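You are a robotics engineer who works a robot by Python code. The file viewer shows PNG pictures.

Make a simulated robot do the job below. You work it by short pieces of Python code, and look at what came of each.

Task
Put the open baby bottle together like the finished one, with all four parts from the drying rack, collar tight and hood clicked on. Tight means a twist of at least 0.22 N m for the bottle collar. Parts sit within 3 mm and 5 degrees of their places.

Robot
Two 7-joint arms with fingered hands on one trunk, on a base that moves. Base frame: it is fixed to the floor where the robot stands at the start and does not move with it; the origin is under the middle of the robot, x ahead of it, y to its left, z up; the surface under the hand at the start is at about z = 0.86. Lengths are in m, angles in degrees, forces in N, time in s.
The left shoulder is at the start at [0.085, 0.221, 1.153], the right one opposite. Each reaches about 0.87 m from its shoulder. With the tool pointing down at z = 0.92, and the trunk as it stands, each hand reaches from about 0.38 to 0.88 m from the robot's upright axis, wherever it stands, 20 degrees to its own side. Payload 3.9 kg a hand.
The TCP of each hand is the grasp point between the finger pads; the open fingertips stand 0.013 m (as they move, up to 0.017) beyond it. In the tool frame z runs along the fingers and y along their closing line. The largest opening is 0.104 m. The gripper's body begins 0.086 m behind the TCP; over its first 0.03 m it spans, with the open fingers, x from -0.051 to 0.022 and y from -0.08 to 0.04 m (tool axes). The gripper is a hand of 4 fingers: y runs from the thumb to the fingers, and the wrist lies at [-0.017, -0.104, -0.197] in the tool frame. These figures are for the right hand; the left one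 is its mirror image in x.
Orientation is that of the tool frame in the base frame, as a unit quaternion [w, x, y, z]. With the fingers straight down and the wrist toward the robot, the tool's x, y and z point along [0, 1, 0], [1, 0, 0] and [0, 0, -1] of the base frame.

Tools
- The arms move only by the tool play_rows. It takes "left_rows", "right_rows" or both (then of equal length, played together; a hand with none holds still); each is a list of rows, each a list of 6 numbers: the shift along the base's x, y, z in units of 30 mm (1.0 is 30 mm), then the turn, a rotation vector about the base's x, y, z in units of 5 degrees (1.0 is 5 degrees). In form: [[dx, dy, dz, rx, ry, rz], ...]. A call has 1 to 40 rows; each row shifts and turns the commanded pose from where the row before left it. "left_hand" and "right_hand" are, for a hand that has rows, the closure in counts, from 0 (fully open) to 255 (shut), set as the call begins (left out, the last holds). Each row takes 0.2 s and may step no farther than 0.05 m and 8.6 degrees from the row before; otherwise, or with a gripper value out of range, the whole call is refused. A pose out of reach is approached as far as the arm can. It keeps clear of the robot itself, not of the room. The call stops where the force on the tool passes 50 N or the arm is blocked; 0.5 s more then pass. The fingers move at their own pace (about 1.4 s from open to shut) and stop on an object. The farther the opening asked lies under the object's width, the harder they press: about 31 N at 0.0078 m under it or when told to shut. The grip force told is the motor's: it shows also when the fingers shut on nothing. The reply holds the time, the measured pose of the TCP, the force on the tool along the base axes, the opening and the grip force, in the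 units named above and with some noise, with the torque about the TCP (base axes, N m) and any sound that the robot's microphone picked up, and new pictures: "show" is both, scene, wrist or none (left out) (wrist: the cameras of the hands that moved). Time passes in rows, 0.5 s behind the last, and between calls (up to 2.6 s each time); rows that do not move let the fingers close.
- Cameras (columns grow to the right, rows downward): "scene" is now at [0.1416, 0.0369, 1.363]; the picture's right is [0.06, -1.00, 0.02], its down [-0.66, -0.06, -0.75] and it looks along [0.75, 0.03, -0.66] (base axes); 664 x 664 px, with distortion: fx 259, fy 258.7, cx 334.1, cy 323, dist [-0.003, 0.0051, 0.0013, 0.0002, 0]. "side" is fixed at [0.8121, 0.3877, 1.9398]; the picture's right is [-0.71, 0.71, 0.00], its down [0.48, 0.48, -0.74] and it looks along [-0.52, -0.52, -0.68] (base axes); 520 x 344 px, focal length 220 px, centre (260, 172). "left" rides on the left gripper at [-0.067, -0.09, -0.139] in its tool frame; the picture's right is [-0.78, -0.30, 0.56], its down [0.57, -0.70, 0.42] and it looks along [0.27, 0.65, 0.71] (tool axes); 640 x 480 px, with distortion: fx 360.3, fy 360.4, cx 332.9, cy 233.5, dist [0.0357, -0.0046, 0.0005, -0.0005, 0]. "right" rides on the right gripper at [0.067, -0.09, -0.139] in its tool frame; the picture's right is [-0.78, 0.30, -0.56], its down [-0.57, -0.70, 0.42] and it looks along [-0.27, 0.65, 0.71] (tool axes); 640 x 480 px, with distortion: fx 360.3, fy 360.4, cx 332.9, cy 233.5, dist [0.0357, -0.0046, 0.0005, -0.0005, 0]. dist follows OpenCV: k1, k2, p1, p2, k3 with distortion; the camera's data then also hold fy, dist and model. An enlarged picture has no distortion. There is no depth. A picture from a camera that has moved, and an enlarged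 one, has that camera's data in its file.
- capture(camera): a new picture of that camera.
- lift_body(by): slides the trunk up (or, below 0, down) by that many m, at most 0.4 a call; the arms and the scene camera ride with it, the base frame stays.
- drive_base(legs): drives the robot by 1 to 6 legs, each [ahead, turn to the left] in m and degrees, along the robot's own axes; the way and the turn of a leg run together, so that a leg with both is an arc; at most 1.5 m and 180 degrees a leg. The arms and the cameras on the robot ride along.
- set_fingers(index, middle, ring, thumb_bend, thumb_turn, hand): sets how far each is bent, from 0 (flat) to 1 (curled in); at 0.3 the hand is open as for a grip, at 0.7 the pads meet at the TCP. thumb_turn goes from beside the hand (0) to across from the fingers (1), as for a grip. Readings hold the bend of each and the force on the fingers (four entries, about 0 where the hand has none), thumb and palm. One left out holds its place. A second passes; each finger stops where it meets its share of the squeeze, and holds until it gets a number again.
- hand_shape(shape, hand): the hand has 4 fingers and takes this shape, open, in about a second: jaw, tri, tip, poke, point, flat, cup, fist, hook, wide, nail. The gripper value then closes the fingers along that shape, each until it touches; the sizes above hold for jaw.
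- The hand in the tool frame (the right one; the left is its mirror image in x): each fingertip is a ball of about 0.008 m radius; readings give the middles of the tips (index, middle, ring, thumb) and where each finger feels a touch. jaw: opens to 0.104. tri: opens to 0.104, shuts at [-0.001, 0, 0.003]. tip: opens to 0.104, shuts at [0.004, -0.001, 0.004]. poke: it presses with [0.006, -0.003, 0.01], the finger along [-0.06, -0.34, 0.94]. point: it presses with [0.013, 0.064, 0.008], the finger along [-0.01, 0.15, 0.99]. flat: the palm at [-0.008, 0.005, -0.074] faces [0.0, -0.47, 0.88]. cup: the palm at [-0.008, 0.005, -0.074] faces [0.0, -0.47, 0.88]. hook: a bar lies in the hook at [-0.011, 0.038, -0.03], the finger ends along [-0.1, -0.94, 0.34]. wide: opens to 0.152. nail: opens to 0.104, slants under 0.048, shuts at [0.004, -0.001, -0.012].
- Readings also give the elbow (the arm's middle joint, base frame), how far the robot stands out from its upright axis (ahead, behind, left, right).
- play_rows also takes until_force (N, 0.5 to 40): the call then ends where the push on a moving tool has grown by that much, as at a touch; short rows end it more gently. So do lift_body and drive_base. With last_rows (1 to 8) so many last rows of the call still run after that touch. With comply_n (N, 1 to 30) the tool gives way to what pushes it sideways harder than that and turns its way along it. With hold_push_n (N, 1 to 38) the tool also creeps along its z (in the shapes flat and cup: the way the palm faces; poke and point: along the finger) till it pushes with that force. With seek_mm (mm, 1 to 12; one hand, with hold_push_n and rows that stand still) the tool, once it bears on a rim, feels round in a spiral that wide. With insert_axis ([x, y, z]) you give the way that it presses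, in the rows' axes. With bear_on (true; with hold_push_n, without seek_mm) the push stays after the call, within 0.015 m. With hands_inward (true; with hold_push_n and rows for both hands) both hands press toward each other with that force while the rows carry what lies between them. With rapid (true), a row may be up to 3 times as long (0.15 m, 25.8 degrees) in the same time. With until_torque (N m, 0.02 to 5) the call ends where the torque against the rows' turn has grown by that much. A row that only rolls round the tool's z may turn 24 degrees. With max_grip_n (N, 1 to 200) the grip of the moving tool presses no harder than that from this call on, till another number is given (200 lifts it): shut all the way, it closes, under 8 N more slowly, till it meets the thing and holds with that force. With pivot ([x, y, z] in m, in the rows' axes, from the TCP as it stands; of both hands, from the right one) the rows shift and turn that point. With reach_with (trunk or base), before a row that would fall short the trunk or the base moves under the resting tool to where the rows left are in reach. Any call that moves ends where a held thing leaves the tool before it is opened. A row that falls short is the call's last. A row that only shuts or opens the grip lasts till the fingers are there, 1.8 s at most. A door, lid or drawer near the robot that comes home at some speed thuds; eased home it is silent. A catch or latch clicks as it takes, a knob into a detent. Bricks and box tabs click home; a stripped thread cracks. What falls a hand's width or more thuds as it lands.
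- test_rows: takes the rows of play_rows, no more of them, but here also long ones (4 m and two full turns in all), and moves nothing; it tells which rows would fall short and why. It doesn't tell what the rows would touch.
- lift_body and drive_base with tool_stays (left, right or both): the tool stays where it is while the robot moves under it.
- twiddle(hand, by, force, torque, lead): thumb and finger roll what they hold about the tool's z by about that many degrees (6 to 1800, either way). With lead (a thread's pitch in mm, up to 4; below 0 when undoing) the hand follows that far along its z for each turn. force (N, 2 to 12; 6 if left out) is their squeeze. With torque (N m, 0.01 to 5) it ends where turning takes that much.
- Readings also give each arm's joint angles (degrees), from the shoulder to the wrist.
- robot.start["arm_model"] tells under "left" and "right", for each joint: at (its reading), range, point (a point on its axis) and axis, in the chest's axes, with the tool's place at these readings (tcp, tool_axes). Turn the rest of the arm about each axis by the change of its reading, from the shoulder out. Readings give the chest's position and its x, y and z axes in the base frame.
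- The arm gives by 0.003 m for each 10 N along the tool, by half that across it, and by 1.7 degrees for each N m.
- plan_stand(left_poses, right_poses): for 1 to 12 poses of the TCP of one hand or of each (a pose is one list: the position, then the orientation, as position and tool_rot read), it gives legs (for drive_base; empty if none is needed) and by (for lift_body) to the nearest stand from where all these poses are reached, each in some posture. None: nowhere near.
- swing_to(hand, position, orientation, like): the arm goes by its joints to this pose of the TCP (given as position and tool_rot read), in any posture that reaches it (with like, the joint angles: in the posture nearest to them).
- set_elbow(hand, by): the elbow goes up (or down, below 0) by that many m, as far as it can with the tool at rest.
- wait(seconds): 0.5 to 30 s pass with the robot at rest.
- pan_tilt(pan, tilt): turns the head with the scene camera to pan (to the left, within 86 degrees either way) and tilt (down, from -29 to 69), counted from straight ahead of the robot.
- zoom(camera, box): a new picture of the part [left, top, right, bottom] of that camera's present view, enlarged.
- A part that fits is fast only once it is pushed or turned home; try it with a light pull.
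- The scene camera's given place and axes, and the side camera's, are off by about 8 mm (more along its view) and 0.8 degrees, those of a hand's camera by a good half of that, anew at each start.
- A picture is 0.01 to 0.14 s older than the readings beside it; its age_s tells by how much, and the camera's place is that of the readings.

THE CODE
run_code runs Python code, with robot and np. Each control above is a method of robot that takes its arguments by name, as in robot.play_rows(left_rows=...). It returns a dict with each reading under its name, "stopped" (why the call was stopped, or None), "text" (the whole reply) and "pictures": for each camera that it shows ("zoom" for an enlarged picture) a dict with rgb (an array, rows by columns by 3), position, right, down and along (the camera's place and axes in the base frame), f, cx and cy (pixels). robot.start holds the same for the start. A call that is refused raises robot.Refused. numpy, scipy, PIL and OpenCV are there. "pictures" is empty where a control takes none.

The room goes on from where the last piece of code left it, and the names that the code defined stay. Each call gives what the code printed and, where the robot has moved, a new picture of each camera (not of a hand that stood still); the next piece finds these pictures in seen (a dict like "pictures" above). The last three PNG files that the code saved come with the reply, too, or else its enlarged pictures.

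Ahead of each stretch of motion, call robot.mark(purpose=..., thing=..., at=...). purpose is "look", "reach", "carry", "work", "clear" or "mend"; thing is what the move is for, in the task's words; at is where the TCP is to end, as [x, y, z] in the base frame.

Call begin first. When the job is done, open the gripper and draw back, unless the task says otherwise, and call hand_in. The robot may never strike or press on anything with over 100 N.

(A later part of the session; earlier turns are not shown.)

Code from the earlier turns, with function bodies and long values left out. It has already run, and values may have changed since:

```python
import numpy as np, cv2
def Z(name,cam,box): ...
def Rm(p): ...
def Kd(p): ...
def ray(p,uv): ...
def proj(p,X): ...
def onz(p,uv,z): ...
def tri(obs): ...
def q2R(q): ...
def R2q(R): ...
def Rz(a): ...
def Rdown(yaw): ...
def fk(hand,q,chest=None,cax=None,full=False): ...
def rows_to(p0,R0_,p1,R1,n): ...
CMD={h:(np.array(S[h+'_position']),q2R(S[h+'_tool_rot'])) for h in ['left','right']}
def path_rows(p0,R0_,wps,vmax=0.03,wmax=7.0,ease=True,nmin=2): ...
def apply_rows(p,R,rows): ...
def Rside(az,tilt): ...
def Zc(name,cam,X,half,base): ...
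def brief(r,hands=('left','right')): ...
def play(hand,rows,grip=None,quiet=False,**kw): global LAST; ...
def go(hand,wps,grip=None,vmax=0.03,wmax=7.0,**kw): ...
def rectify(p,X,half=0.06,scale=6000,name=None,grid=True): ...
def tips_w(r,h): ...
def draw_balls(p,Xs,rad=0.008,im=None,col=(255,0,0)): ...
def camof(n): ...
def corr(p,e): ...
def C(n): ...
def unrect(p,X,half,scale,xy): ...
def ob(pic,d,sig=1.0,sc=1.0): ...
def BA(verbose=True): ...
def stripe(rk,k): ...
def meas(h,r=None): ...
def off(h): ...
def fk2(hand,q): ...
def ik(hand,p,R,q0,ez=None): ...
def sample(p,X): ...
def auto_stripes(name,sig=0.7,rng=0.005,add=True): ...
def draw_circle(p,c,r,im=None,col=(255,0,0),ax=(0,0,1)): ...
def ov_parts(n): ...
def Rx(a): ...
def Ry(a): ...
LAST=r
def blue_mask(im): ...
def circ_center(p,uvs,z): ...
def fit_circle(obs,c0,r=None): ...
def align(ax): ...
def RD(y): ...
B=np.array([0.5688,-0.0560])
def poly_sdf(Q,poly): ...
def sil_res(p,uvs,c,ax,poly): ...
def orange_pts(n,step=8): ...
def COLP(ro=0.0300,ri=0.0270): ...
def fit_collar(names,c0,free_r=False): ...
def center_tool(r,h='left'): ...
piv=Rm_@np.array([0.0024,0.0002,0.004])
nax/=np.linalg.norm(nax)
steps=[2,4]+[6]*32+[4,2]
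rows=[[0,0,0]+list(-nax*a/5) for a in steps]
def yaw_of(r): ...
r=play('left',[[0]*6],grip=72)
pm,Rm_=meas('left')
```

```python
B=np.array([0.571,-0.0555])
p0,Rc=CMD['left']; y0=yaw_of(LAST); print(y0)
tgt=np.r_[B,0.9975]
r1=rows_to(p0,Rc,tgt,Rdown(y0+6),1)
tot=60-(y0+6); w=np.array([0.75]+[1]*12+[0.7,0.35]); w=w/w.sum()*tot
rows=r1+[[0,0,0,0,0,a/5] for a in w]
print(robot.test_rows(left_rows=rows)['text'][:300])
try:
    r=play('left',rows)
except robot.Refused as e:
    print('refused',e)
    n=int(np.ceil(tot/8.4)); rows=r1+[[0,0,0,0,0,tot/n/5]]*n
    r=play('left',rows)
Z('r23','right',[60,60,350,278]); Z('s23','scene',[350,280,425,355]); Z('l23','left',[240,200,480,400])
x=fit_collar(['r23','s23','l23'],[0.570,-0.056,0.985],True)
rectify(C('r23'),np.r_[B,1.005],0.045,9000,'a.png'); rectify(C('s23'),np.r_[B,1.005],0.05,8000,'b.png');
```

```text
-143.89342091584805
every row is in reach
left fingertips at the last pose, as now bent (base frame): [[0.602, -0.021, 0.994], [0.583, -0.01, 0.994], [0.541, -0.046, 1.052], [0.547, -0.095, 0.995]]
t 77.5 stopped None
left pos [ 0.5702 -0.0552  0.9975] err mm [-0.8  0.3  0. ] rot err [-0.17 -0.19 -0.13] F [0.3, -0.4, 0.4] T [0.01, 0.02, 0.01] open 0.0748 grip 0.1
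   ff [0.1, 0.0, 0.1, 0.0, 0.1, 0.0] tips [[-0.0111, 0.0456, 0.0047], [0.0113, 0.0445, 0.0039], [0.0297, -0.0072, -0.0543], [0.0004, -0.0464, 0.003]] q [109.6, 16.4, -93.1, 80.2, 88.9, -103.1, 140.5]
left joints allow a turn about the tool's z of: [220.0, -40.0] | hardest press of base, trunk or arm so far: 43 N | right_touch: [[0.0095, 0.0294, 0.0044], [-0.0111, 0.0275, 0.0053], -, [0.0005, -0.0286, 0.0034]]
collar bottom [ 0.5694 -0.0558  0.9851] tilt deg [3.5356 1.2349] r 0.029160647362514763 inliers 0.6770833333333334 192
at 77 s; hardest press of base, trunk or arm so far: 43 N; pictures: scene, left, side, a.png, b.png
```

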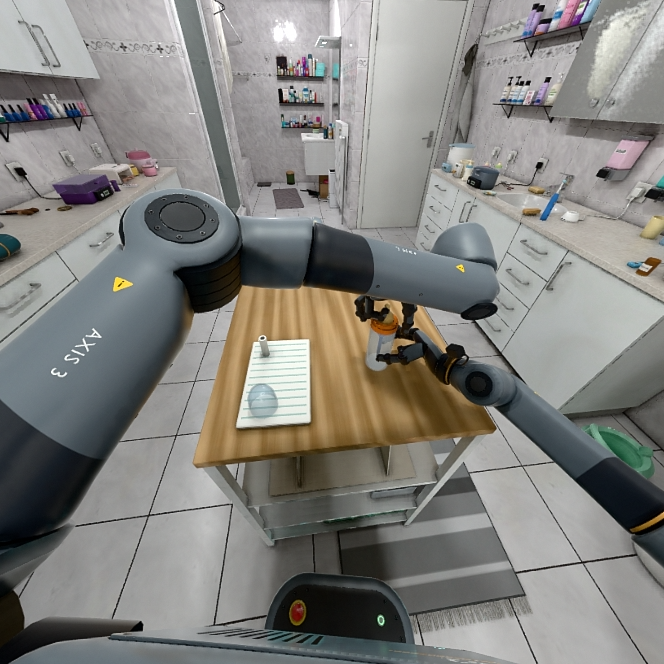

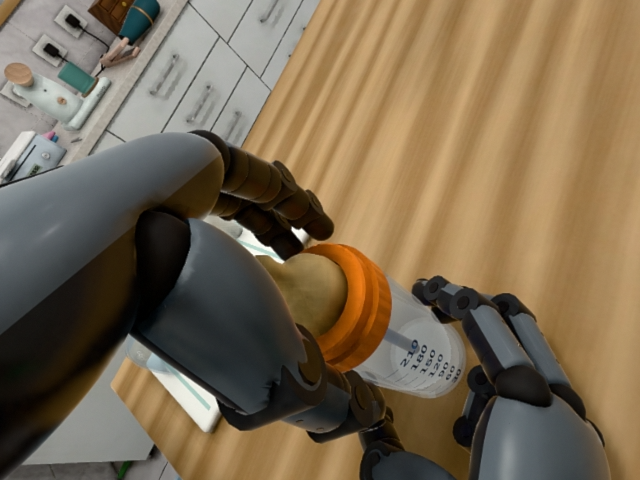

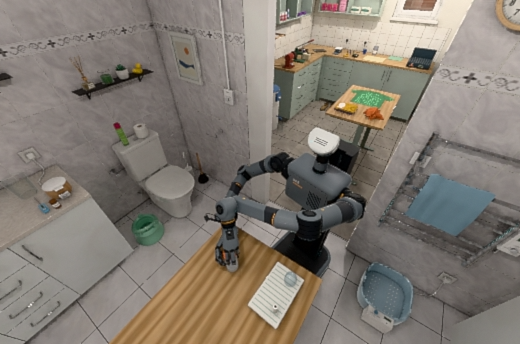

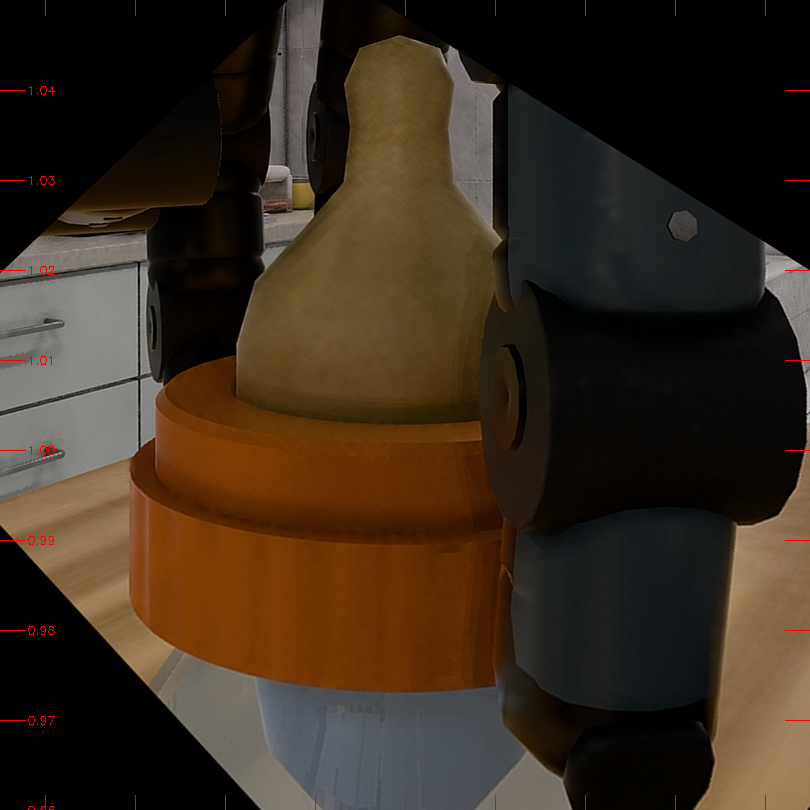

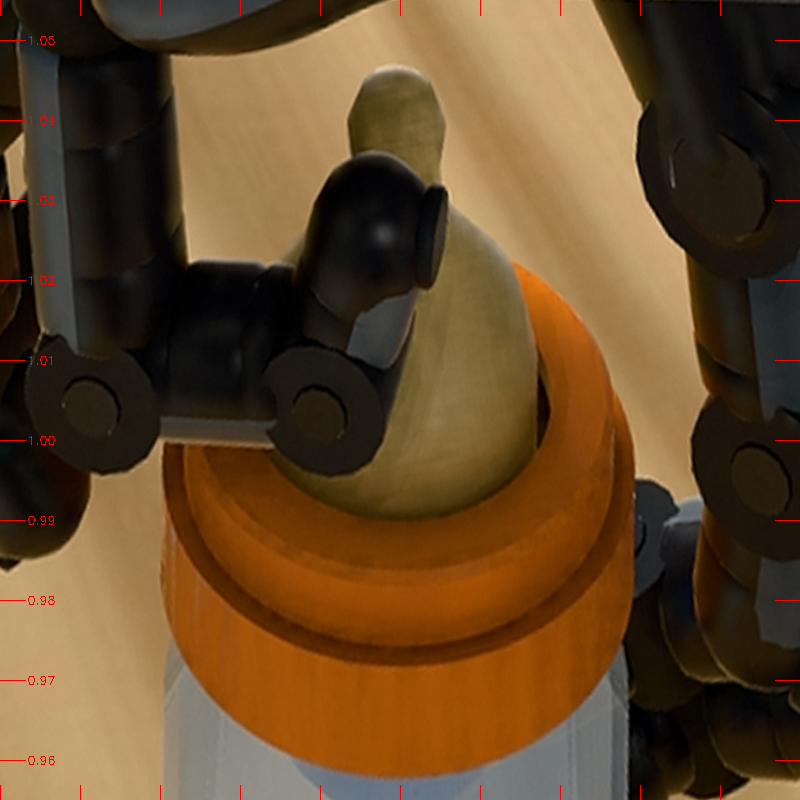

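```python
r=play('left',[[0]*6]*5,grip=255,max_grip_n=24); brief(r,('right',))
pm,Rm_=meas('left'); piv=np.array([0.570,-0.055,pm[2]-0.004])-pm; piv[:2]*=0.5; print(piv)
steps=[2,4]+[5.5]*35+[3,2]
rows=[[0,0,0]+list(-nax*a/5) for a in steps]
r=play('left',rows,hold_push_n=3,until_torque=0.16,pivot=[float(v) for v in piv])
brief(r,('right',)); print('yaw',yaw_of(r))
Z('r24','right',[60,60,350,278]); Z('s24','scene',[350,280,425,355])
rectify(C('r24'),np.r_[B,1.005],0.045,9000,'a.png'); rectify(C('s24'),np.r_[B,1.005],0.05,8000,'b.png');
```

```text
t 79.6 stopped None
left pos [ 0.5702 -0.0554  0.9973] err mm [-0.8  0.1 -0.2] rot err [-0.17 -0.19 -0.13] F [-0.1, -0.7, 0.7] T [-0.02, 0.03, 0.08] open 0.048 grip 23.9
   ff [11.7, 11.4, 0.1, 0.0, 22.8, 0.0] tips [[-0.01, 0.0333, 0.004], [0.0115, 0.0326, 0.0043], [0.0296, -0.0062, -0.0638], [0.0, -0.0337, 0.0024]] q [109.6, 16.4, -93.1, 80.2, 88.9, -103.0, 140.6]
left joints allow a turn about the tool's z of: [220.0, -40.0] | hardest press of base, trunk or arm so far: 43 N | left_touch: [[-0.0082, 0.0285, 0.0038], [0.0091, 0.0291, 0.004], -, [0.0015, -0.0284, 0.0032]] | right_touch: [[0.01, 0.0287, 0.0046], [-0.0105, 0.0281, 0.0048], -, [0.0008, -0.0283, 0.0035]]
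t 79.6 stopped None
right pos [ 0.5683 -0.0602  0.9203] err mm [-0.2  0.4 -0.2] rot err [ 0.46 -0.16  0.02] F [-0.9, 1.2, -0.2] T [-0.03, -0.07, 0.0] open 0.0471 grip 21.5
   ff [11.2, 9.7, 0.1, 0.0, 20.8, 0.1] tips [[0.0101, 0.034, 0.0037], [-0.011, 0.0331, 0.0044], [-0.0301, -0.004, -0.0643], [0.0014, -0.0336, 0.0027]] q [10.9, 51.4, -25.3, 103.1, -94.7, 19.3, -139.1]
left joints allow a turn about the tool's z of: [220.0, -40.0] | hardest press of base, trunk or arm so far: 43 N | left_touch: [[-0.0082, 0.0285, 0.0038], [0.0091, 0.0291, 0.004], -, [0.0015, -0.0284, 0.0032]] | right_touch: [[0.01, 0.0287, 0.0046], [-0.0105, 0.0281, 0.0048], -, [0.0008, -0.0283, 0.0035]]
[-0.0001  0.0002 -0.004 ]
t 87.9 stopped None
left pos [ 0.5691 -0.0553  0.9949] err mm [-1.9  0.2 -2.6] rot err [-0.37 -0.08  0.11] F [0.2, 0.4, 2.2] T [0.03, 0.01, 0.04] open 0.0466 grip 23.8
   ff [12.4, 11.4, 0.0, 0.0, 23.5, 0.0] tips [[-0.01, 0.0333, 0.004], [0.0115, 0.0326, 0.0043], [0.0299, -0.0036, -0.0648], [0.0, -0.0337, 0.0024]] q [92.3, 13.9, -61.7, 45.2, 118.9, -101.1, -87.9]
left joints allow a turn about the tool's z of: [20.0, -240.0] | hardest press of base, trunk or arm so far: 43 N | left_touch: [[-0.0091, 0.0279, 0.004], [0.0085, 0.0287, 0.0037], -, [-0.0005, -0.0294, 0.0035]] | right_touch: [[0.0101, 0.0288, 0.0038], [-0.012, 0.0261, 0.005], -, [0.0009, -0.0285, 0.0038]]
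t 87.9 stopped None
right pos [ 0.568  -0.0606  0.9206] err mm [-0.5  0.   0.1] rot err [ 0.46 -0.16  0.02] F [-0.4, -0.5, 0.7] T [-0.05, -0.01, -0.04] open 0.0463 grip 22.6
   ff [10.6, 10.4, 0.1, 0.0, 21.1, 0.0] tips [[0.0101, 0.034, 0.0037], [-0.0111, 0.0324, 0.004], [-0.0301, -0.004, -0.0643], [0.0003, -0.0349, 0.0032]] q [10.9, 51.5, -25.2, 103.2, -94.7, 19.3, -139.1]
left joints allow a turn about the tool's z of: [20.0, -240.0] | hardest press of base, trunk or arm so far: 43 N | left_touch: [[-0.0091, 0.0279, 0.004], [0.0085, 0.0287, 0.0037], -, [-0.0005, -0.0294, 0.0035]] | right_touch: [[0.0101, 0.0288, 0.0038], [-0.012, 0.0261, 0.005], -, [0.0009, -0.0285, 0.0038]]
yaw -143.39018779264038
at 88 s; hardest press of base, trunk or arm so far: 43 N; pictures: scene, left, side, a.png, b.png
```

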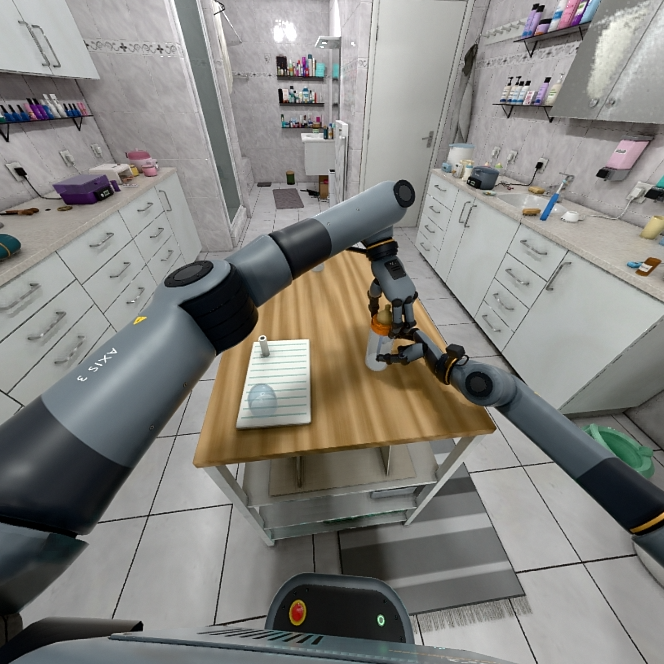

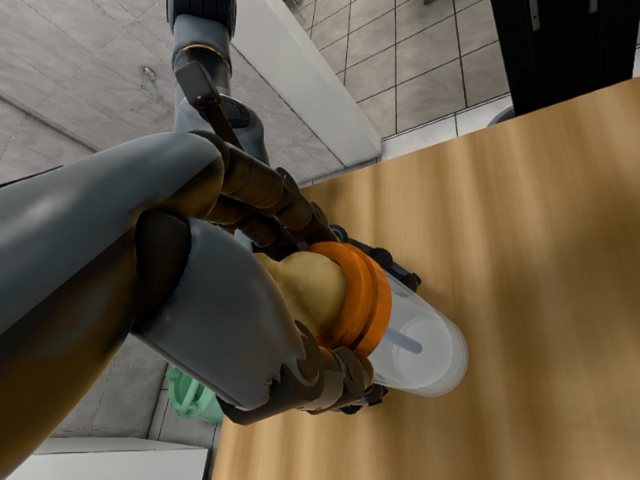

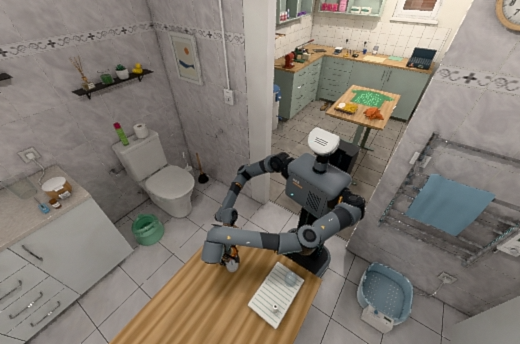

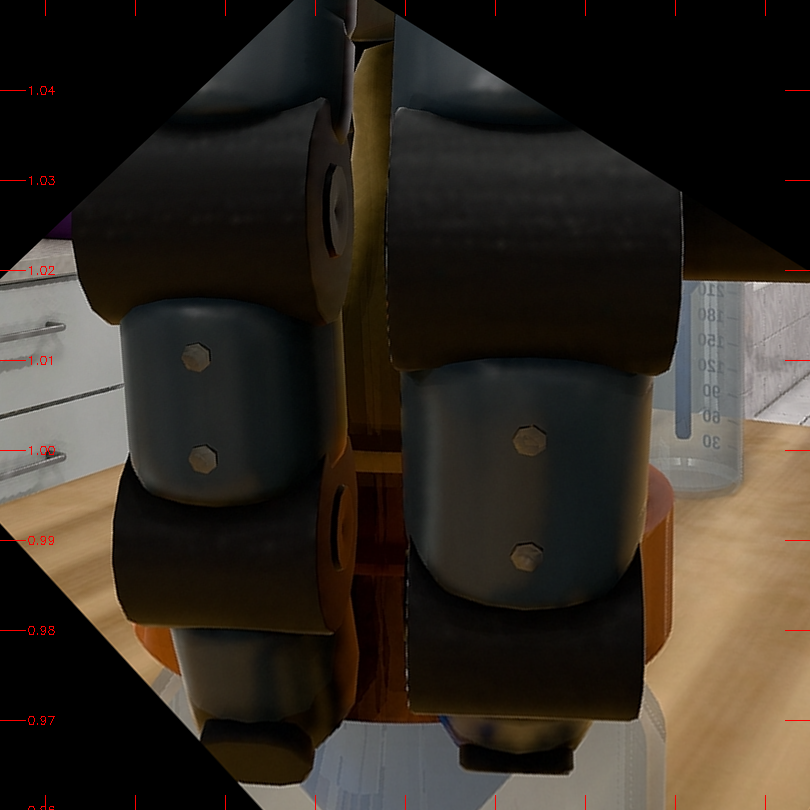

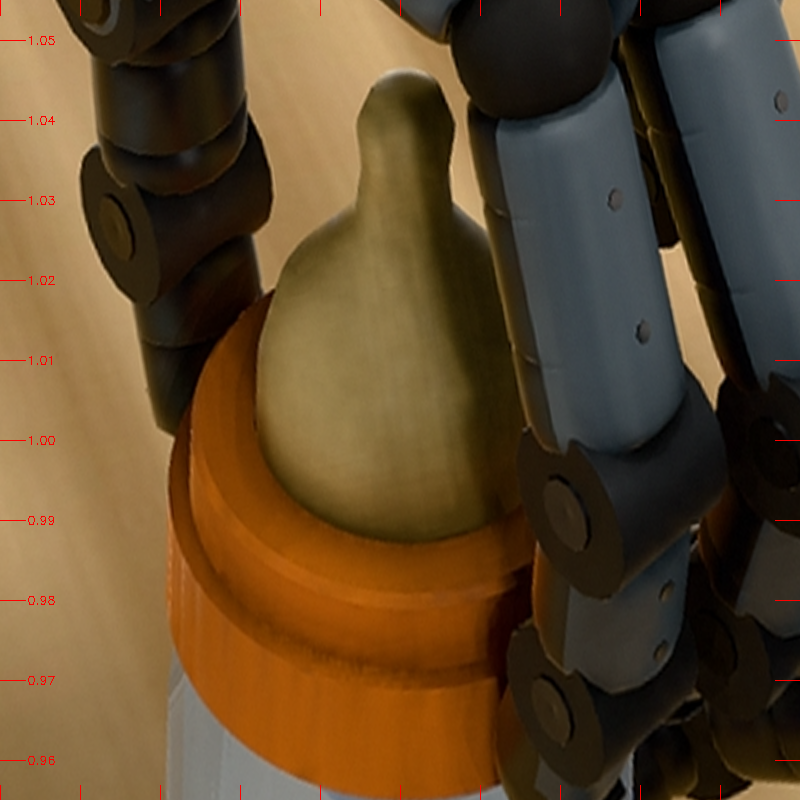

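```python
r=play('left',[[0]*6],grip=80,quiet=True)
pm,Rm_=meas('left'); CMD['left']=(pm,Rm_); y0=yaw_of(LAST); print(pm,y0)
B=np.array([0.5697,-0.0555])
r1=rows_to(pm,Rm_,np.r_[B,0.9945],Rdown(y0+6),1)
tot=-15-(y0+6); w=np.array([0.75]+[1]*7+[0.7,0.35]); w=w/w.sum()*tot
r=play('left',r1+[[0,0,0,0,0,a/5] for a in w])
Z('r25','right',[60,60,350,278]); Z('s25','scene',[350,280,425,355]); Z('l25','left',[240,200,480,400])
rectify(C('r25'),np.r_[B,1.005],0.045,9000,'a.png'); rectify(C('s25'),np.r_[B,1.005],0.05,8000,'b.png'); rectify(C('l25'),np.r_[B,1.0],0.06,7000,'c.png');
```

```text
[ 0.5712 -0.0548  0.9939] -143.13469067365153
t 92.8 stopped None
left pos [ 0.568  -0.054   0.9962] err mm [-1.7  1.5  1.7] rot err [-0.71  0.18 -0.44] F [1.2, 0.2, -0.7] T [0.01, -0.02, 0.04] open 0.0724 grip 0.0
   ff [0.0, 0.0, 0.0, 0.1, 0.0, 0.0] tips [[-0.0112, 0.0444, 0.0045], [0.0109, 0.0427, 0.0043], [0.0306, -0.0075, -0.0542], [0.0003, -0.0449, 0.0024]] q [95.9, 42.0, -86.4, 109.3, 61.3, -67.7, 81.0]
left joints allow a turn about the tool's z of: [150.0, -110.0] | hardest press of base, trunk or arm so far: 43 N | right_touch: [[0.0099, 0.0284, 0.0045], [-0.0114, 0.027, 0.0048], -, [0.0006, -0.0279, 0.0043]]
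at 93 s; hardest press of base, trunk or arm so far: 43 N; pictures: scene, left, side, a.png, b.png, c.png
```

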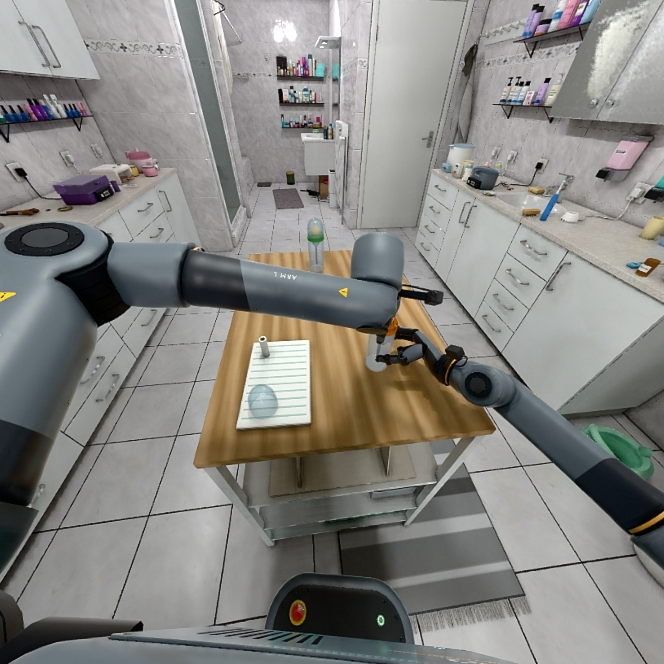

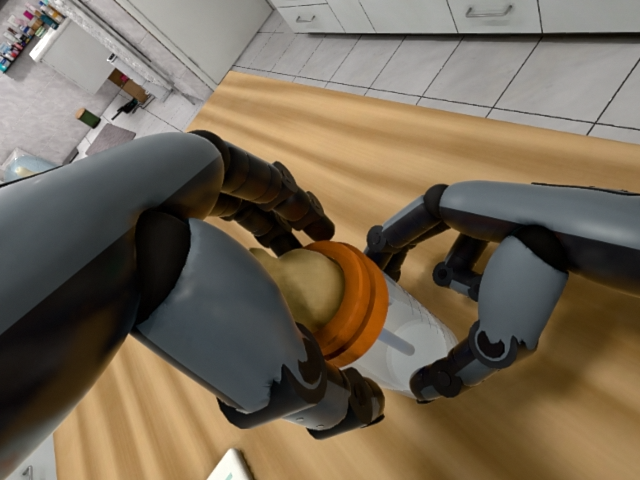

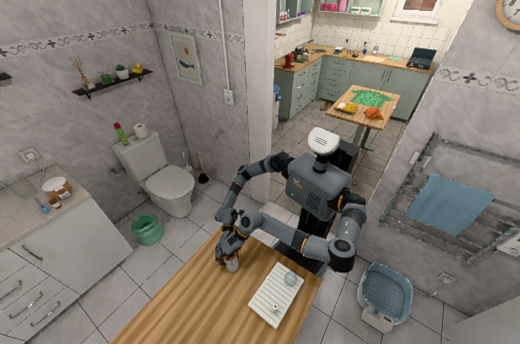

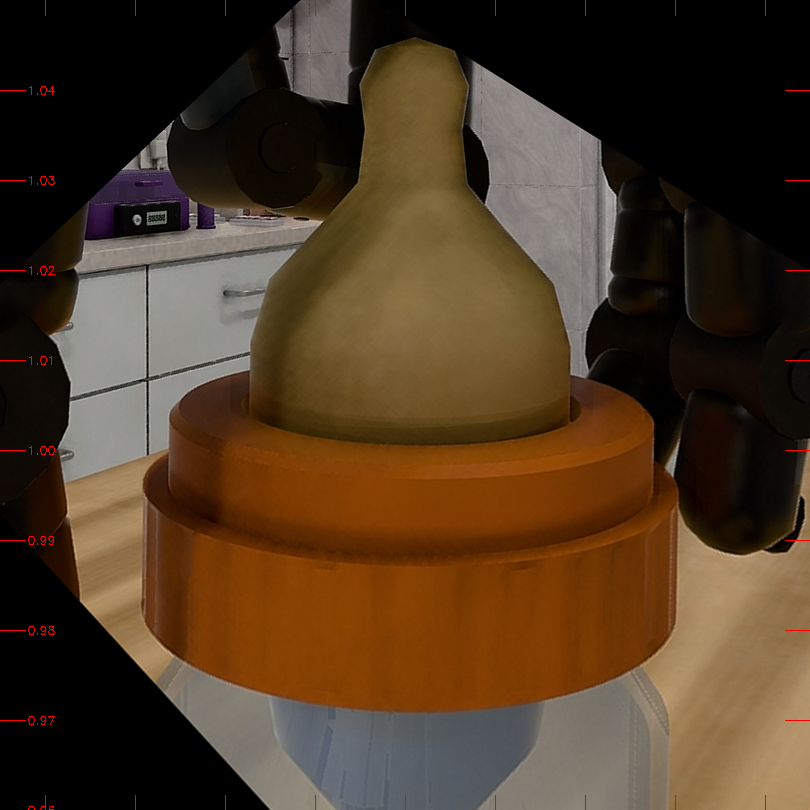

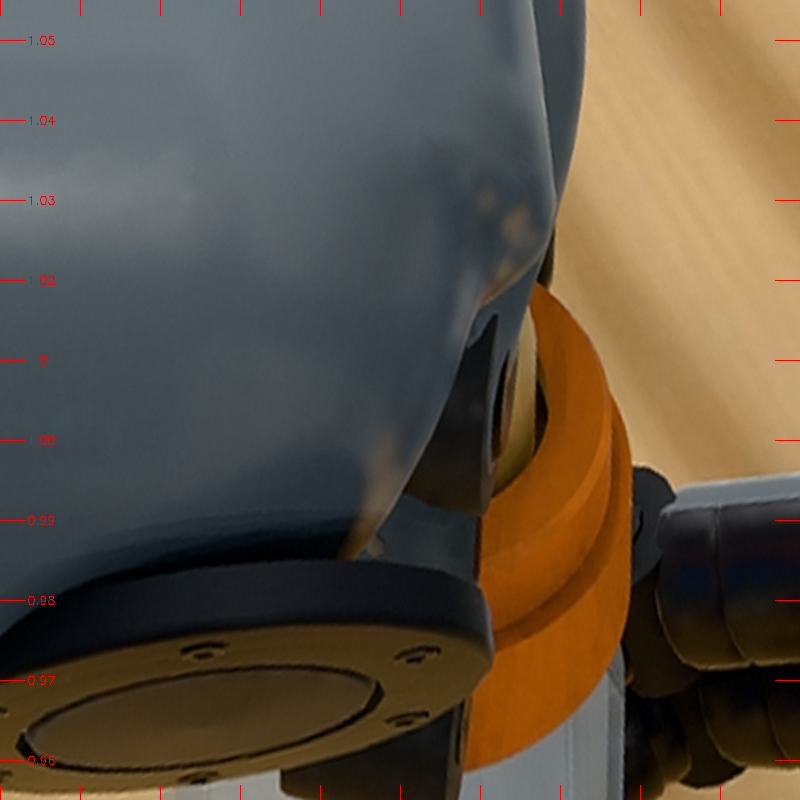

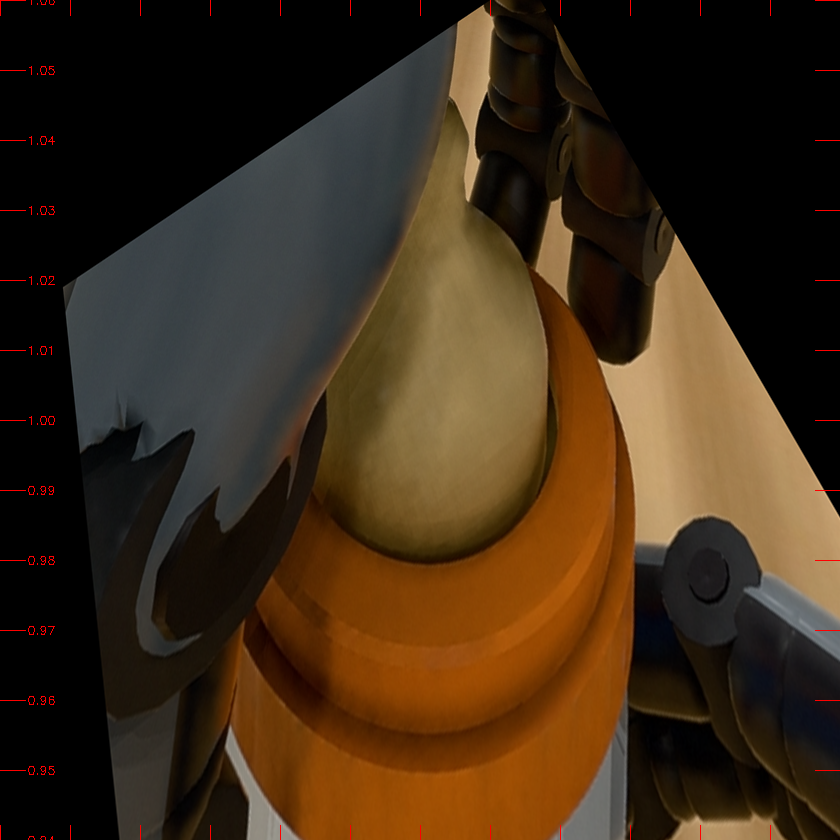

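```python
r=play('left',[[0.0021/0.03,-0.001/0.03,-0.001/0.03,0,0,0]]+[[0]*6]*5,grip=255,max_grip_n=24); brief(r,('right',))
pm,Rm_=meas('left'); piv=np.array([0.5705,-0.0553,pm[2]-0.004])-pm; piv[:2]*=0.5; print(piv)
steps=[2]+[3.3]*39
rows=[[0,0,0]+list(-nax*a/5) for a in steps]
r=play('left',rows,hold_push_n=3,until_torque=0.16,pivot=[float(v) for v in piv])
brief(r,('right',)); print('yaw',yaw_of(r))
Z('r26','right',[60,60,350,278]); Z('s26','scene',[350,280,425,355])
rectify(C('r26'),np.r_[B,1.005],0.045,9000,'a.png'); rectify(C('s26'),np.r_[B,1.005],0.05,8000,'b.png');
```

```text
t 95.3 stopped None
left pos [ 0.5714 -0.0551  0.9937] err mm [-0.4  1.4  0.2] rot err [-0.62  0.25 -0.53] F [-0.5, -0.2, -0.6] T [0.01, 0.05, 0.0] open 0.0474 grip 24.2
   ff [11.4, 11.8, 0.1, 0.1, 23.2, 0.0] tips [[-0.0097, 0.0328, 0.0034], [0.0113, 0.0324, 0.0042], [0.0293, -0.0051, -0.064], [-0.0003, -0.035, 0.0026]] q [95.8, 41.5, -86.4, 108.5, 61.3, -67.5, 80.5]
left joints allow a turn about the tool's z of: [140.0, -110.0] | hardest press of base, trunk or arm so far: 43 N | left_touch: [[-0.0089, 0.0279, 0.0039], [0.0108, 0.029, 0.0046], -, [0.0005, -0.0289, 0.0034]] | right_touch: [[0.0101, 0.0284, 0.0056], [-0.0106, 0.0284, 0.005], -, [0.0006, -0.028, 0.004]]
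t 95.3 stopped None
right pos [ 0.5685 -0.0604  0.9205] err mm [0.  0.2 0. ] rot err [ 0.36 -0.03  0.  ] F [0.6, -0.1, 0.2] T [-0.01, 0.01, -0.03] open 0.0464 grip 21.6
   ff [11.3, 10.3, 0.0, 0.1, 20.4, 0.0] tips [[0.0101, 0.034, 0.0037], [-0.0113, 0.0324, 0.0037], [-0.0301, -0.004, -0.0643], [0.0, -0.0328, 0.0038]] q [10.8, 51.3, -25.5, 102.8, -94.1, 19.1, -140.0]
left joints allow a turn about the tool's z of: [140.0, -110.0] | hardest press of base, trunk or arm so far: 43 N | left_touch: [[-0.0089, 0.0279, 0.0039], [0.0108, 0.029, 0.0046], -, [0.0005, -0.0289, 0.0034]] | right_touch: [[0.0101, 0.0284, 0.0056], [-0.0106, 0.0284, 0.005], -, [0.0006, -0.028, 0.004]]
[-0.0005 -0.0001 -0.004 ]
t 103.8 stopped None
left pos [ 0.5709 -0.0559  0.9919] err mm [-0.9  0.6 -1.6] rot err [ 0.11  0.06 -0.35] F [-0.3, 2.6, 3.5] T [0.03, 0.01, 0.03] open 0.0458 grip 23.6
   ff [12.4, 11.8, 0.0, 0.0, 23.3, 0.0] tips [[-0.0102, 0.0312, 0.0041], [0.0113, 0.0324, 0.0042], [0.03, -0.0039, -0.0651], [-0.0003, -0.035, 0.0026]] q [92.5, 9.5, -58.9, 38.5, 115.6, -104.9, -91.9]
left joints allow a turn about the tool's z of: [10.0, -240.0] | hardest press of base, trunk or arm so far: 43 N | left_touch: [[-0.0092, 0.0267, 0.0045], [0.0092, 0.0259, 0.0039], -, [-0.0009, -0.0305, 0.0034]] | right_touch: [[0.0099, 0.0297, 0.0037], [-0.0112, 0.0277, 0.005], -, [0.0008, -0.0281, 0.0034]]
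t 103.8 stopped None
right pos [ 0.5684 -0.0625  0.9215] err mm [-0.1 -1.9  1. ] rot err [ 0.51 -0.12 -0.05] F [1.3, -3.4, 0.0] T [0.02, 0.03, -0.03] open 0.0465 grip 22.4
   ff [12.0, 10.0, 0.0, 0.0, 19.6, 0.1] tips [[0.0101, 0.034, 0.0037], [-0.0113, 0.0324, 0.0037], [-0.0301, -0.004, -0.0643], [0.0, -0.0328, 0.0038]] q [10.8, 51.3, -25.4, 102.8, -94.0, 19.1, -139.9]
left joints allow a turn about the tool's z of: [10.0, -240.0] | hardest press of base, trunk or arm so far: 43 N | left_touch: [[-0.0092, 0.0267, 0.0045], [0.0092, 0.0259, 0.0039], -, [-0.0009, -0.0305, 0.0034]] | right_touch: [[0.0099, 0.0297, 0.0037], [-0.0112, 0.0277, 0.005], -, [0.0008, -0.0281, 0.0034]]
yaw -146.0544290346929
at 104 s; hardest press of base, trunk or arm so far: 43 N; pictures: scene, left, side, a.png, b.png
```

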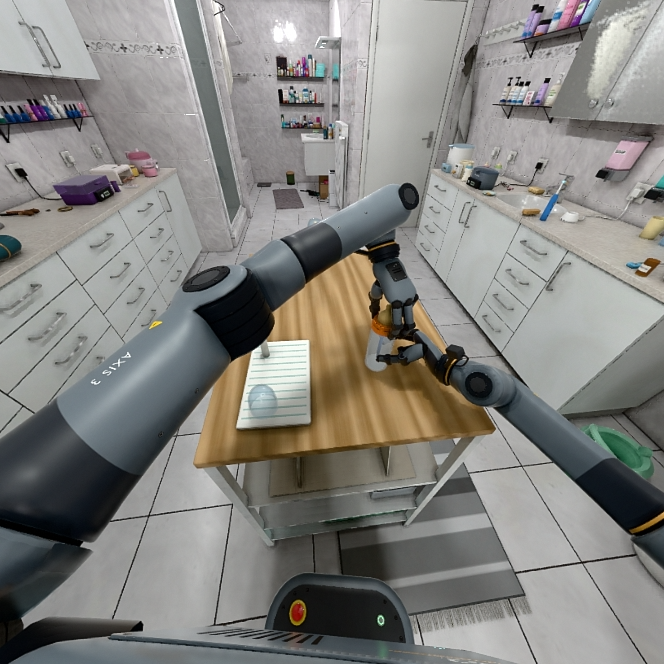

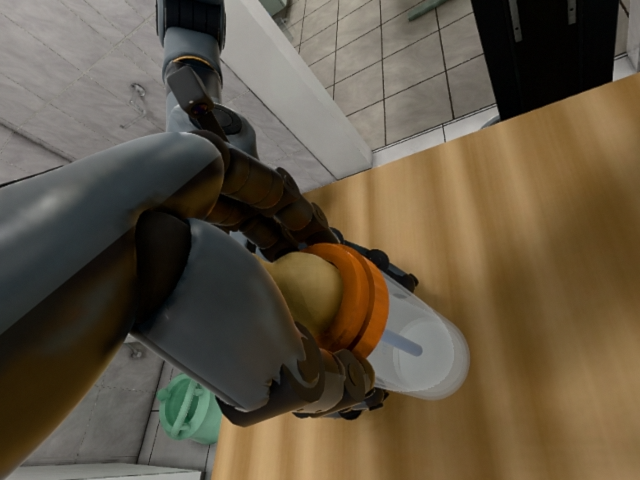

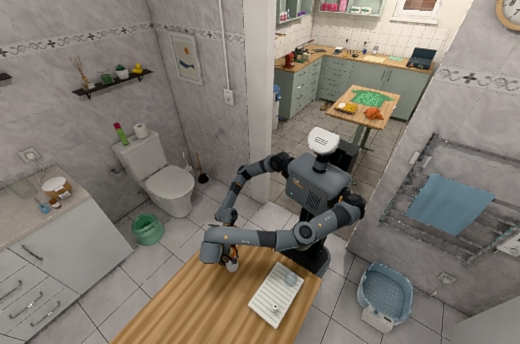

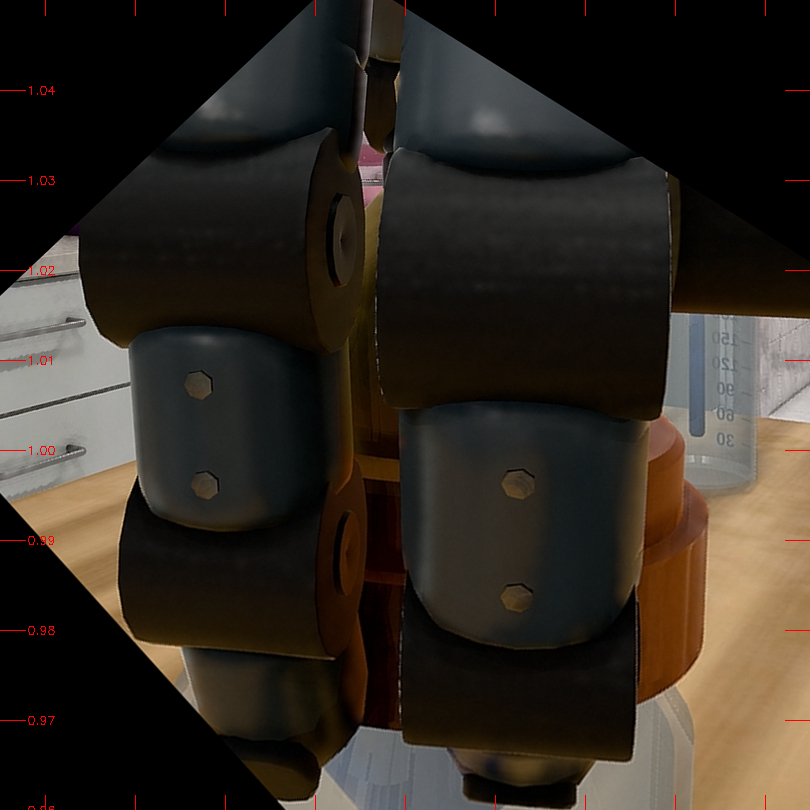

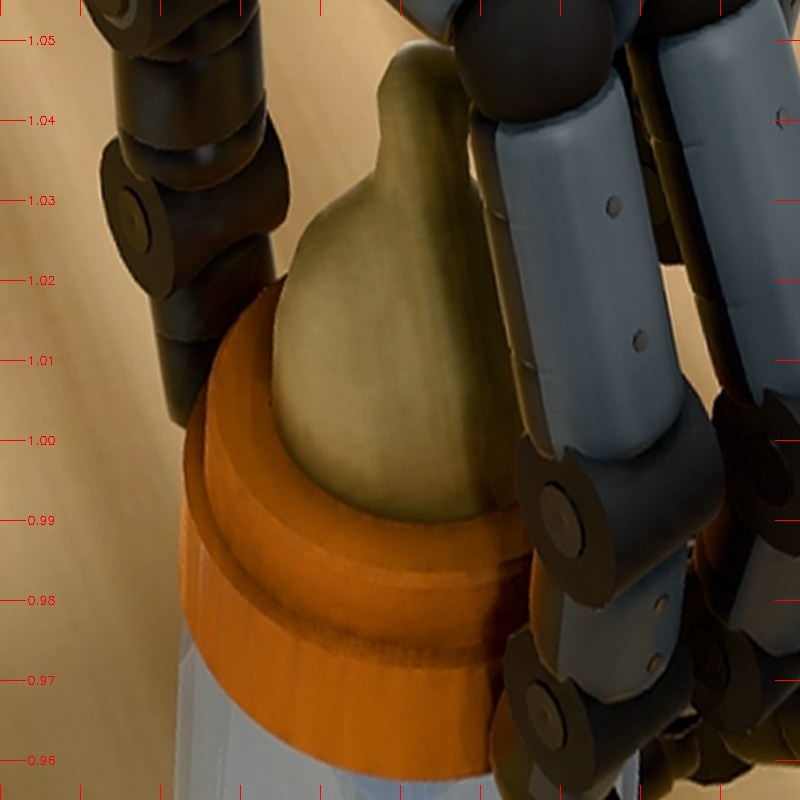

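```python
r=play('left',[[0]*6],grip=80,quiet=True)
pm,Rm_=meas('left'); CMD['left']=(pm,Rm_); y0=yaw_of(LAST); print(pm,y0)
B=np.array([0.5702,-0.0555])
r1=rows_to(pm,Rm_,np.r_[B,0.9935],Rdown(y0+6),1)
tot=52-(y0+6); w=np.array([0.75]+[1]*12+[0.7,0.35]); w=w/w.sum()*tot
rows=r1+[[0,0,0,0,0,a/5] for a in w]
t=robot.test_rows(left_rows=rows)['text']; print(t[:200])
if t.startswith('every'):
    r=play('left',rows)
    Z('r27','right',[60,60,350,278]); Z('s27','scene',[350,280,425,355]); Z('l27','left',[240,200,480,400])
    rectify(C('r27'),np.r_[B,1.005],0.045,9000,'a.png'); rectify(C('s27'),np.r_[B,1.005],0.05,8000,'b.png');
```

```text
[ 0.5702 -0.0562  0.9924] -145.9546581296712
every row is in reach
left fingertips at the last pose, as now bent (base frame): [[0.606, -0.029, 0.989], [0.588, -0.016, 0.989], [0.542, -0.043, 1.046], [0.542, -0.092, 0.989]]
t 110.9 stopped None
left pos [ 0.5706 -0.0563  0.992 ] err mm [ 0.4 -0.8 -1.5] rot err [ 0.14 -0.29  0.08] F [-0.2, 0.1, -0.2] T [0.02, 0.02, 0.01] open 0.0713 grip 0.0
   ff [0.0, 0.1, 0.0, 0.0, 0.1, 0.0] tips [[-0.0109, 0.0436, 0.0032], [0.0108, 0.044, 0.0035], [0.03, -0.0073, -0.0544], [0.0002, -0.0447, 0.0029]] q [102.5, 18.4, -87.3, 84.6, 77.8, -105.2, 135.3]
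left joints allow a turn about the tool's z of: [210.0, -50.0] | hardest press of base, trunk or arm so far: 43 N | right_touch: [[0.01, 0.0287, 0.0048], [-0.011, 0.0268, 0.0048], -, [0.0015, -0.028, 0.0039]]
at 111 s; hardest press of base, trunk or arm so far: 43 N; pictures: scene, left, side, a.png, b.png
```

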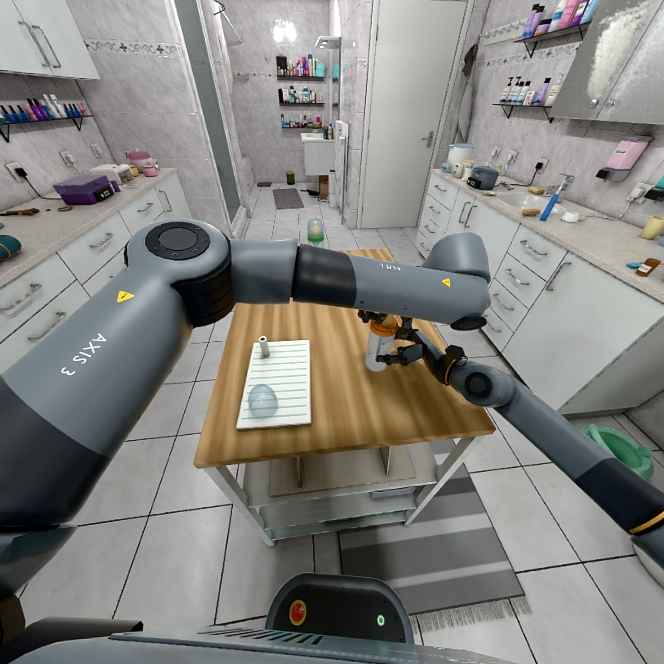

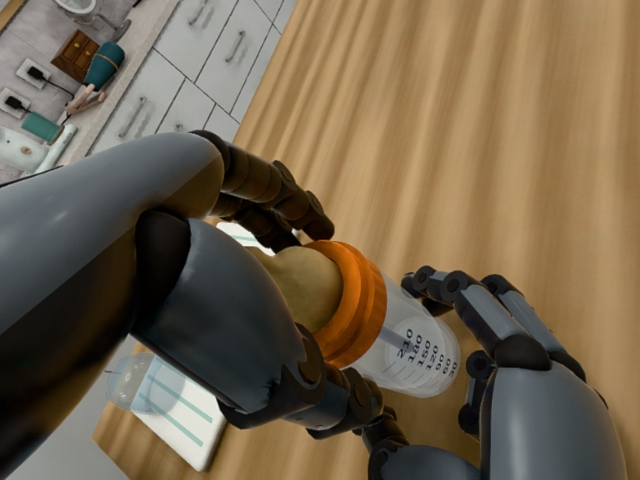

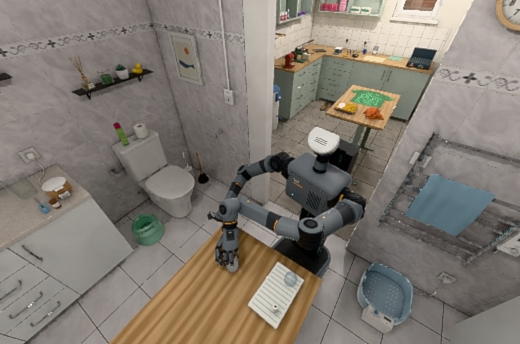

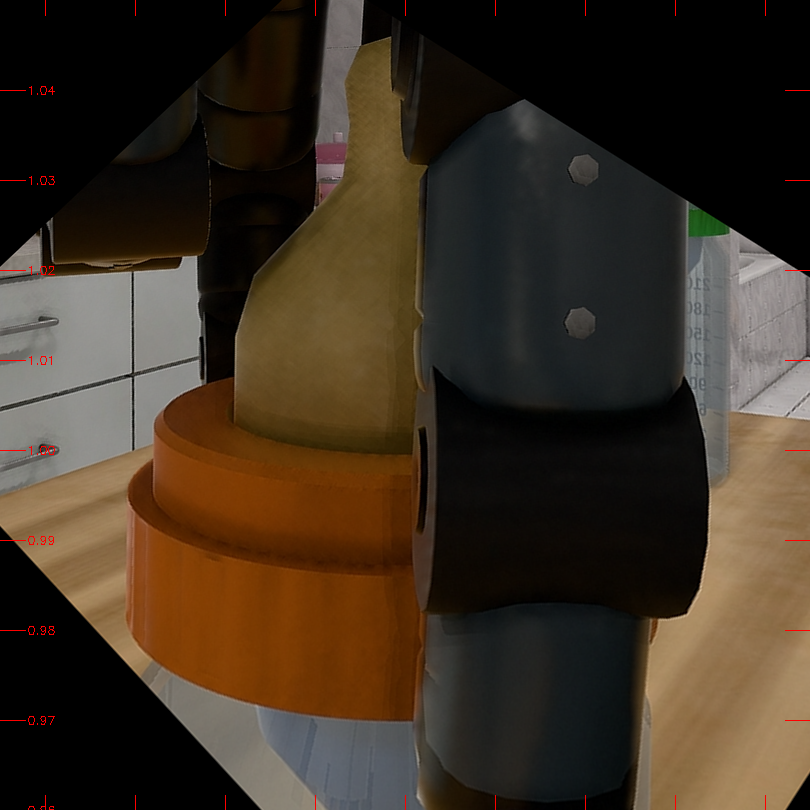

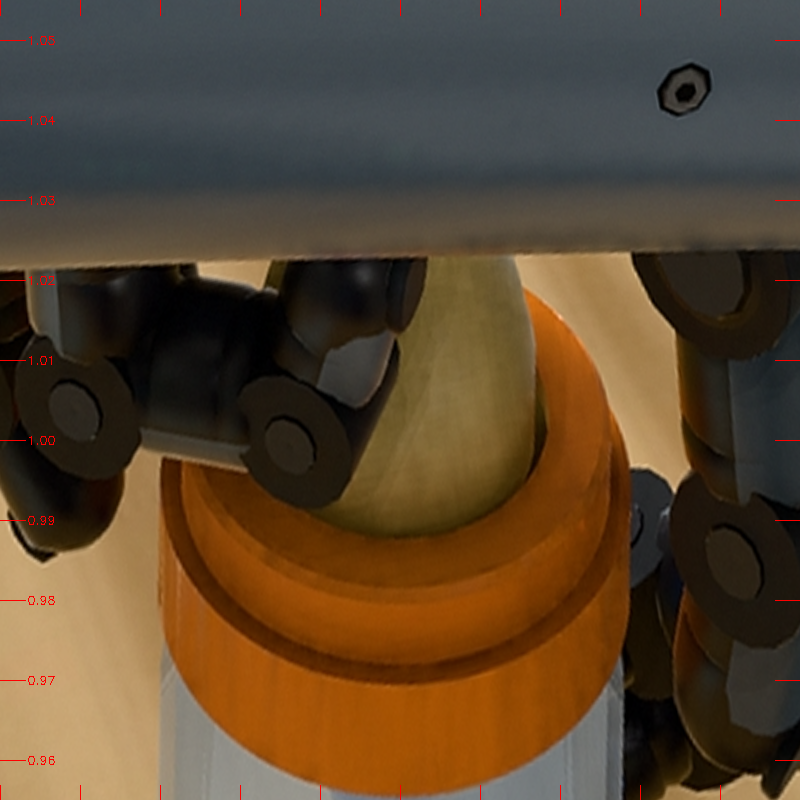

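```python
r=play('left',[[-0.001/0.03,0.0011/0.03,0.0008/0.03,0,0,0]]+[[0]*6]*4,grip=255,max_grip_n=24); brief(r,('right',))
pm,Rm_=meas('left'); piv=np.array([0.0,0.0,-0.004])
steps=[2,4]+[5]*38
rows=[[0,0,0]+list(-nax*a/5) for a in steps]
r=play('left',rows,hold_push_n=3,until_torque=0.15,pivot=[float(v) for v in piv])
brief(r,('right',)); print('yaw',yaw_of(r))
Z('r28','right',[60,60,350,278]); Z('s28','scene',[350,280,425,355])
rectify(C('r28'),np.r_[B,1.005],0.045,9000,'a.png'); rectify(C('s28'),np.r_[B,1.005],0.05,8000,'b.png');
```

```text
t 112.4 stopped None
left pos [ 0.5689 -0.0551  0.9926] err mm [-0.3 -0.7 -1.7] rot err [ 0.07 -0.51  0.08] F [1.8, 0.2, -0.2] T [0.0, -0.02, -0.02] open 0.0495 grip 24.0
   ff [11.2, 12.2, 0.0, 0.0, 21.8, 0.0] tips [[-0.0102, 0.034, 0.0045], [0.0108, 0.0331, 0.0038], [0.0294, -0.0072, -0.0587], [0.0001, -0.0322, 0.0033]] q [103.6, 18.7, -88.4, 85.2, 79.1, -104.3, 135.8]
left joints allow a turn about the tool's z of: [210.0, -50.0] | hardest press of base, trunk or arm so far: 43 N | left_touch: [[-0.0087, 0.0303, 0.0044], [0.0093, 0.0291, 0.0041], -, [-0.0003, -0.0281, 0.0033]] | right_touch: [[0.0093, 0.0291, 0.0046], [-0.0108, 0.0271, 0.0053], -, [0.0008, -0.028, 0.0038]]
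t 112.4 stopped None
right pos [ 0.5677 -0.0605  0.9193] err mm [-0.8  0.1 -1.2] rot err [ 0.46 -0.16  0.02] F [-1.8, -0.4, 1.2] T [-0.01, 0.0, 0.01] open 0.0463 grip 21.9
   ff [10.3, 9.6, 0.1, 0.1, 20.6, 0.0] tips [[0.0101, 0.034, 0.0037], [-0.0108, 0.0322, 0.0038], [-0.0301, -0.004, -0.0643], [0.0001, -0.0344, 0.0036]] q [10.8, 51.2, -25.7, 102.7, -93.8, 18.9, -140.5]
left joints allow a turn about the tool's z of: [210.0, -50.0] | hardest press of base, trunk or arm so far: 43 N | left_touch: [[-0.0087, 0.0303, 0.0044], [0.0093, 0.0291, 0.0041], -, [-0.0003, -0.0281, 0.0033]] | right_touch: [[0.0093, 0.0291, 0.0046], [-0.0108, 0.0271, 0.0053], -, [0.0008, -0.028, 0.0038]]
t 114.3 stopped stopped in row 7 (left hand): the torque grew by the amount asked; the commanded pose is now the measured one
left pos [ 0.5696 -0.0557  0.9939] err mm [ 0.4 -1.3 -0.4] rot err [ -1.28  -2.21 173.06] F [1.5, 1.4, -0.2] T [0.05, -0.1, 0.08] open 0.0468 grip 23.7
   ff [12.0, 13.5, 0.0, 0.0, 22.7, 0.0] tips [[-0.0102, 0.034, 0.0045], [0.0107, 0.0313, 0.004], [0.0305, -0.0057, -0.0642], [-0.0011, -0.0343, 0.0033]] q [102.1, 27.1, -89.0, 97.4, 69.9, -93.8, 119.9]
left joints allow a turn about the tool's z of: [190.0, -70.0] | hardest press of base, trunk or arm so far: 43 N | stopped in row 7 (left hand): the torque grew by the amount asked; the commanded pose is now the measured one | left_touch: [[-0.0082, 0.029, 0.0039], [0.0091, 0.0279, 0.0049], -, [-0.0007, -0.028, 0.0035]] | right_touch: [[0.01, 0.0295, 0.0038], [-0.0114, 0.0279, 0.0052], -, [0.0008, -0.0276, 0.0042]]
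t 114.3 stopped stopped in row 7 (left hand): the torque grew by the amount asked; the commanded pose is now the measured one
right pos [ 0.5675 -0.0608  0.9195] err mm [-1.  -0.2 -1. ] rot err [ 0.52 -0.23 -0.02] F [-1.4, -1.4, 2.8] T [-0.02, -0.06, -0.04] open 0.0463 grip 22.3
   ff [10.6, 9.5, 0.1, 0.0, 20.8, 0.1] tips [[0.0101, 0.034, 0.0037], [-0.0108, 0.0322, 0.0038], [-0.0301, -0.004, -0.0643], [0.0001, -0.0344, 0.0036]] q [10.7, 51.1, -25.6, 102.8, -94.1, 18.9, -140.2]
left joints allow a turn about the tool's z of: [190.0, -70.0] | hardest press of base, trunk or arm so far: 43 N | stopped in row 7 (left hand): the torque grew by the amount asked; the commanded pose is now the measured one | left_touch: [[-0.0082, 0.029, 0.0039], [0.0091, 0.0279, 0.0049], -, [-0.0007, -0.028, 0.0035]] | right_touch: [[0.01, 0.0295, 0.0038], [-0.0114, 0.0279, 0.0052], -, [0.0008, -0.0276, 0.0042]]
yaw 29.07522104660349
at 114 s; hardest press of base, trunk or arm so far: 43 N; pictures: scene, left, side, a.png, b.png
```

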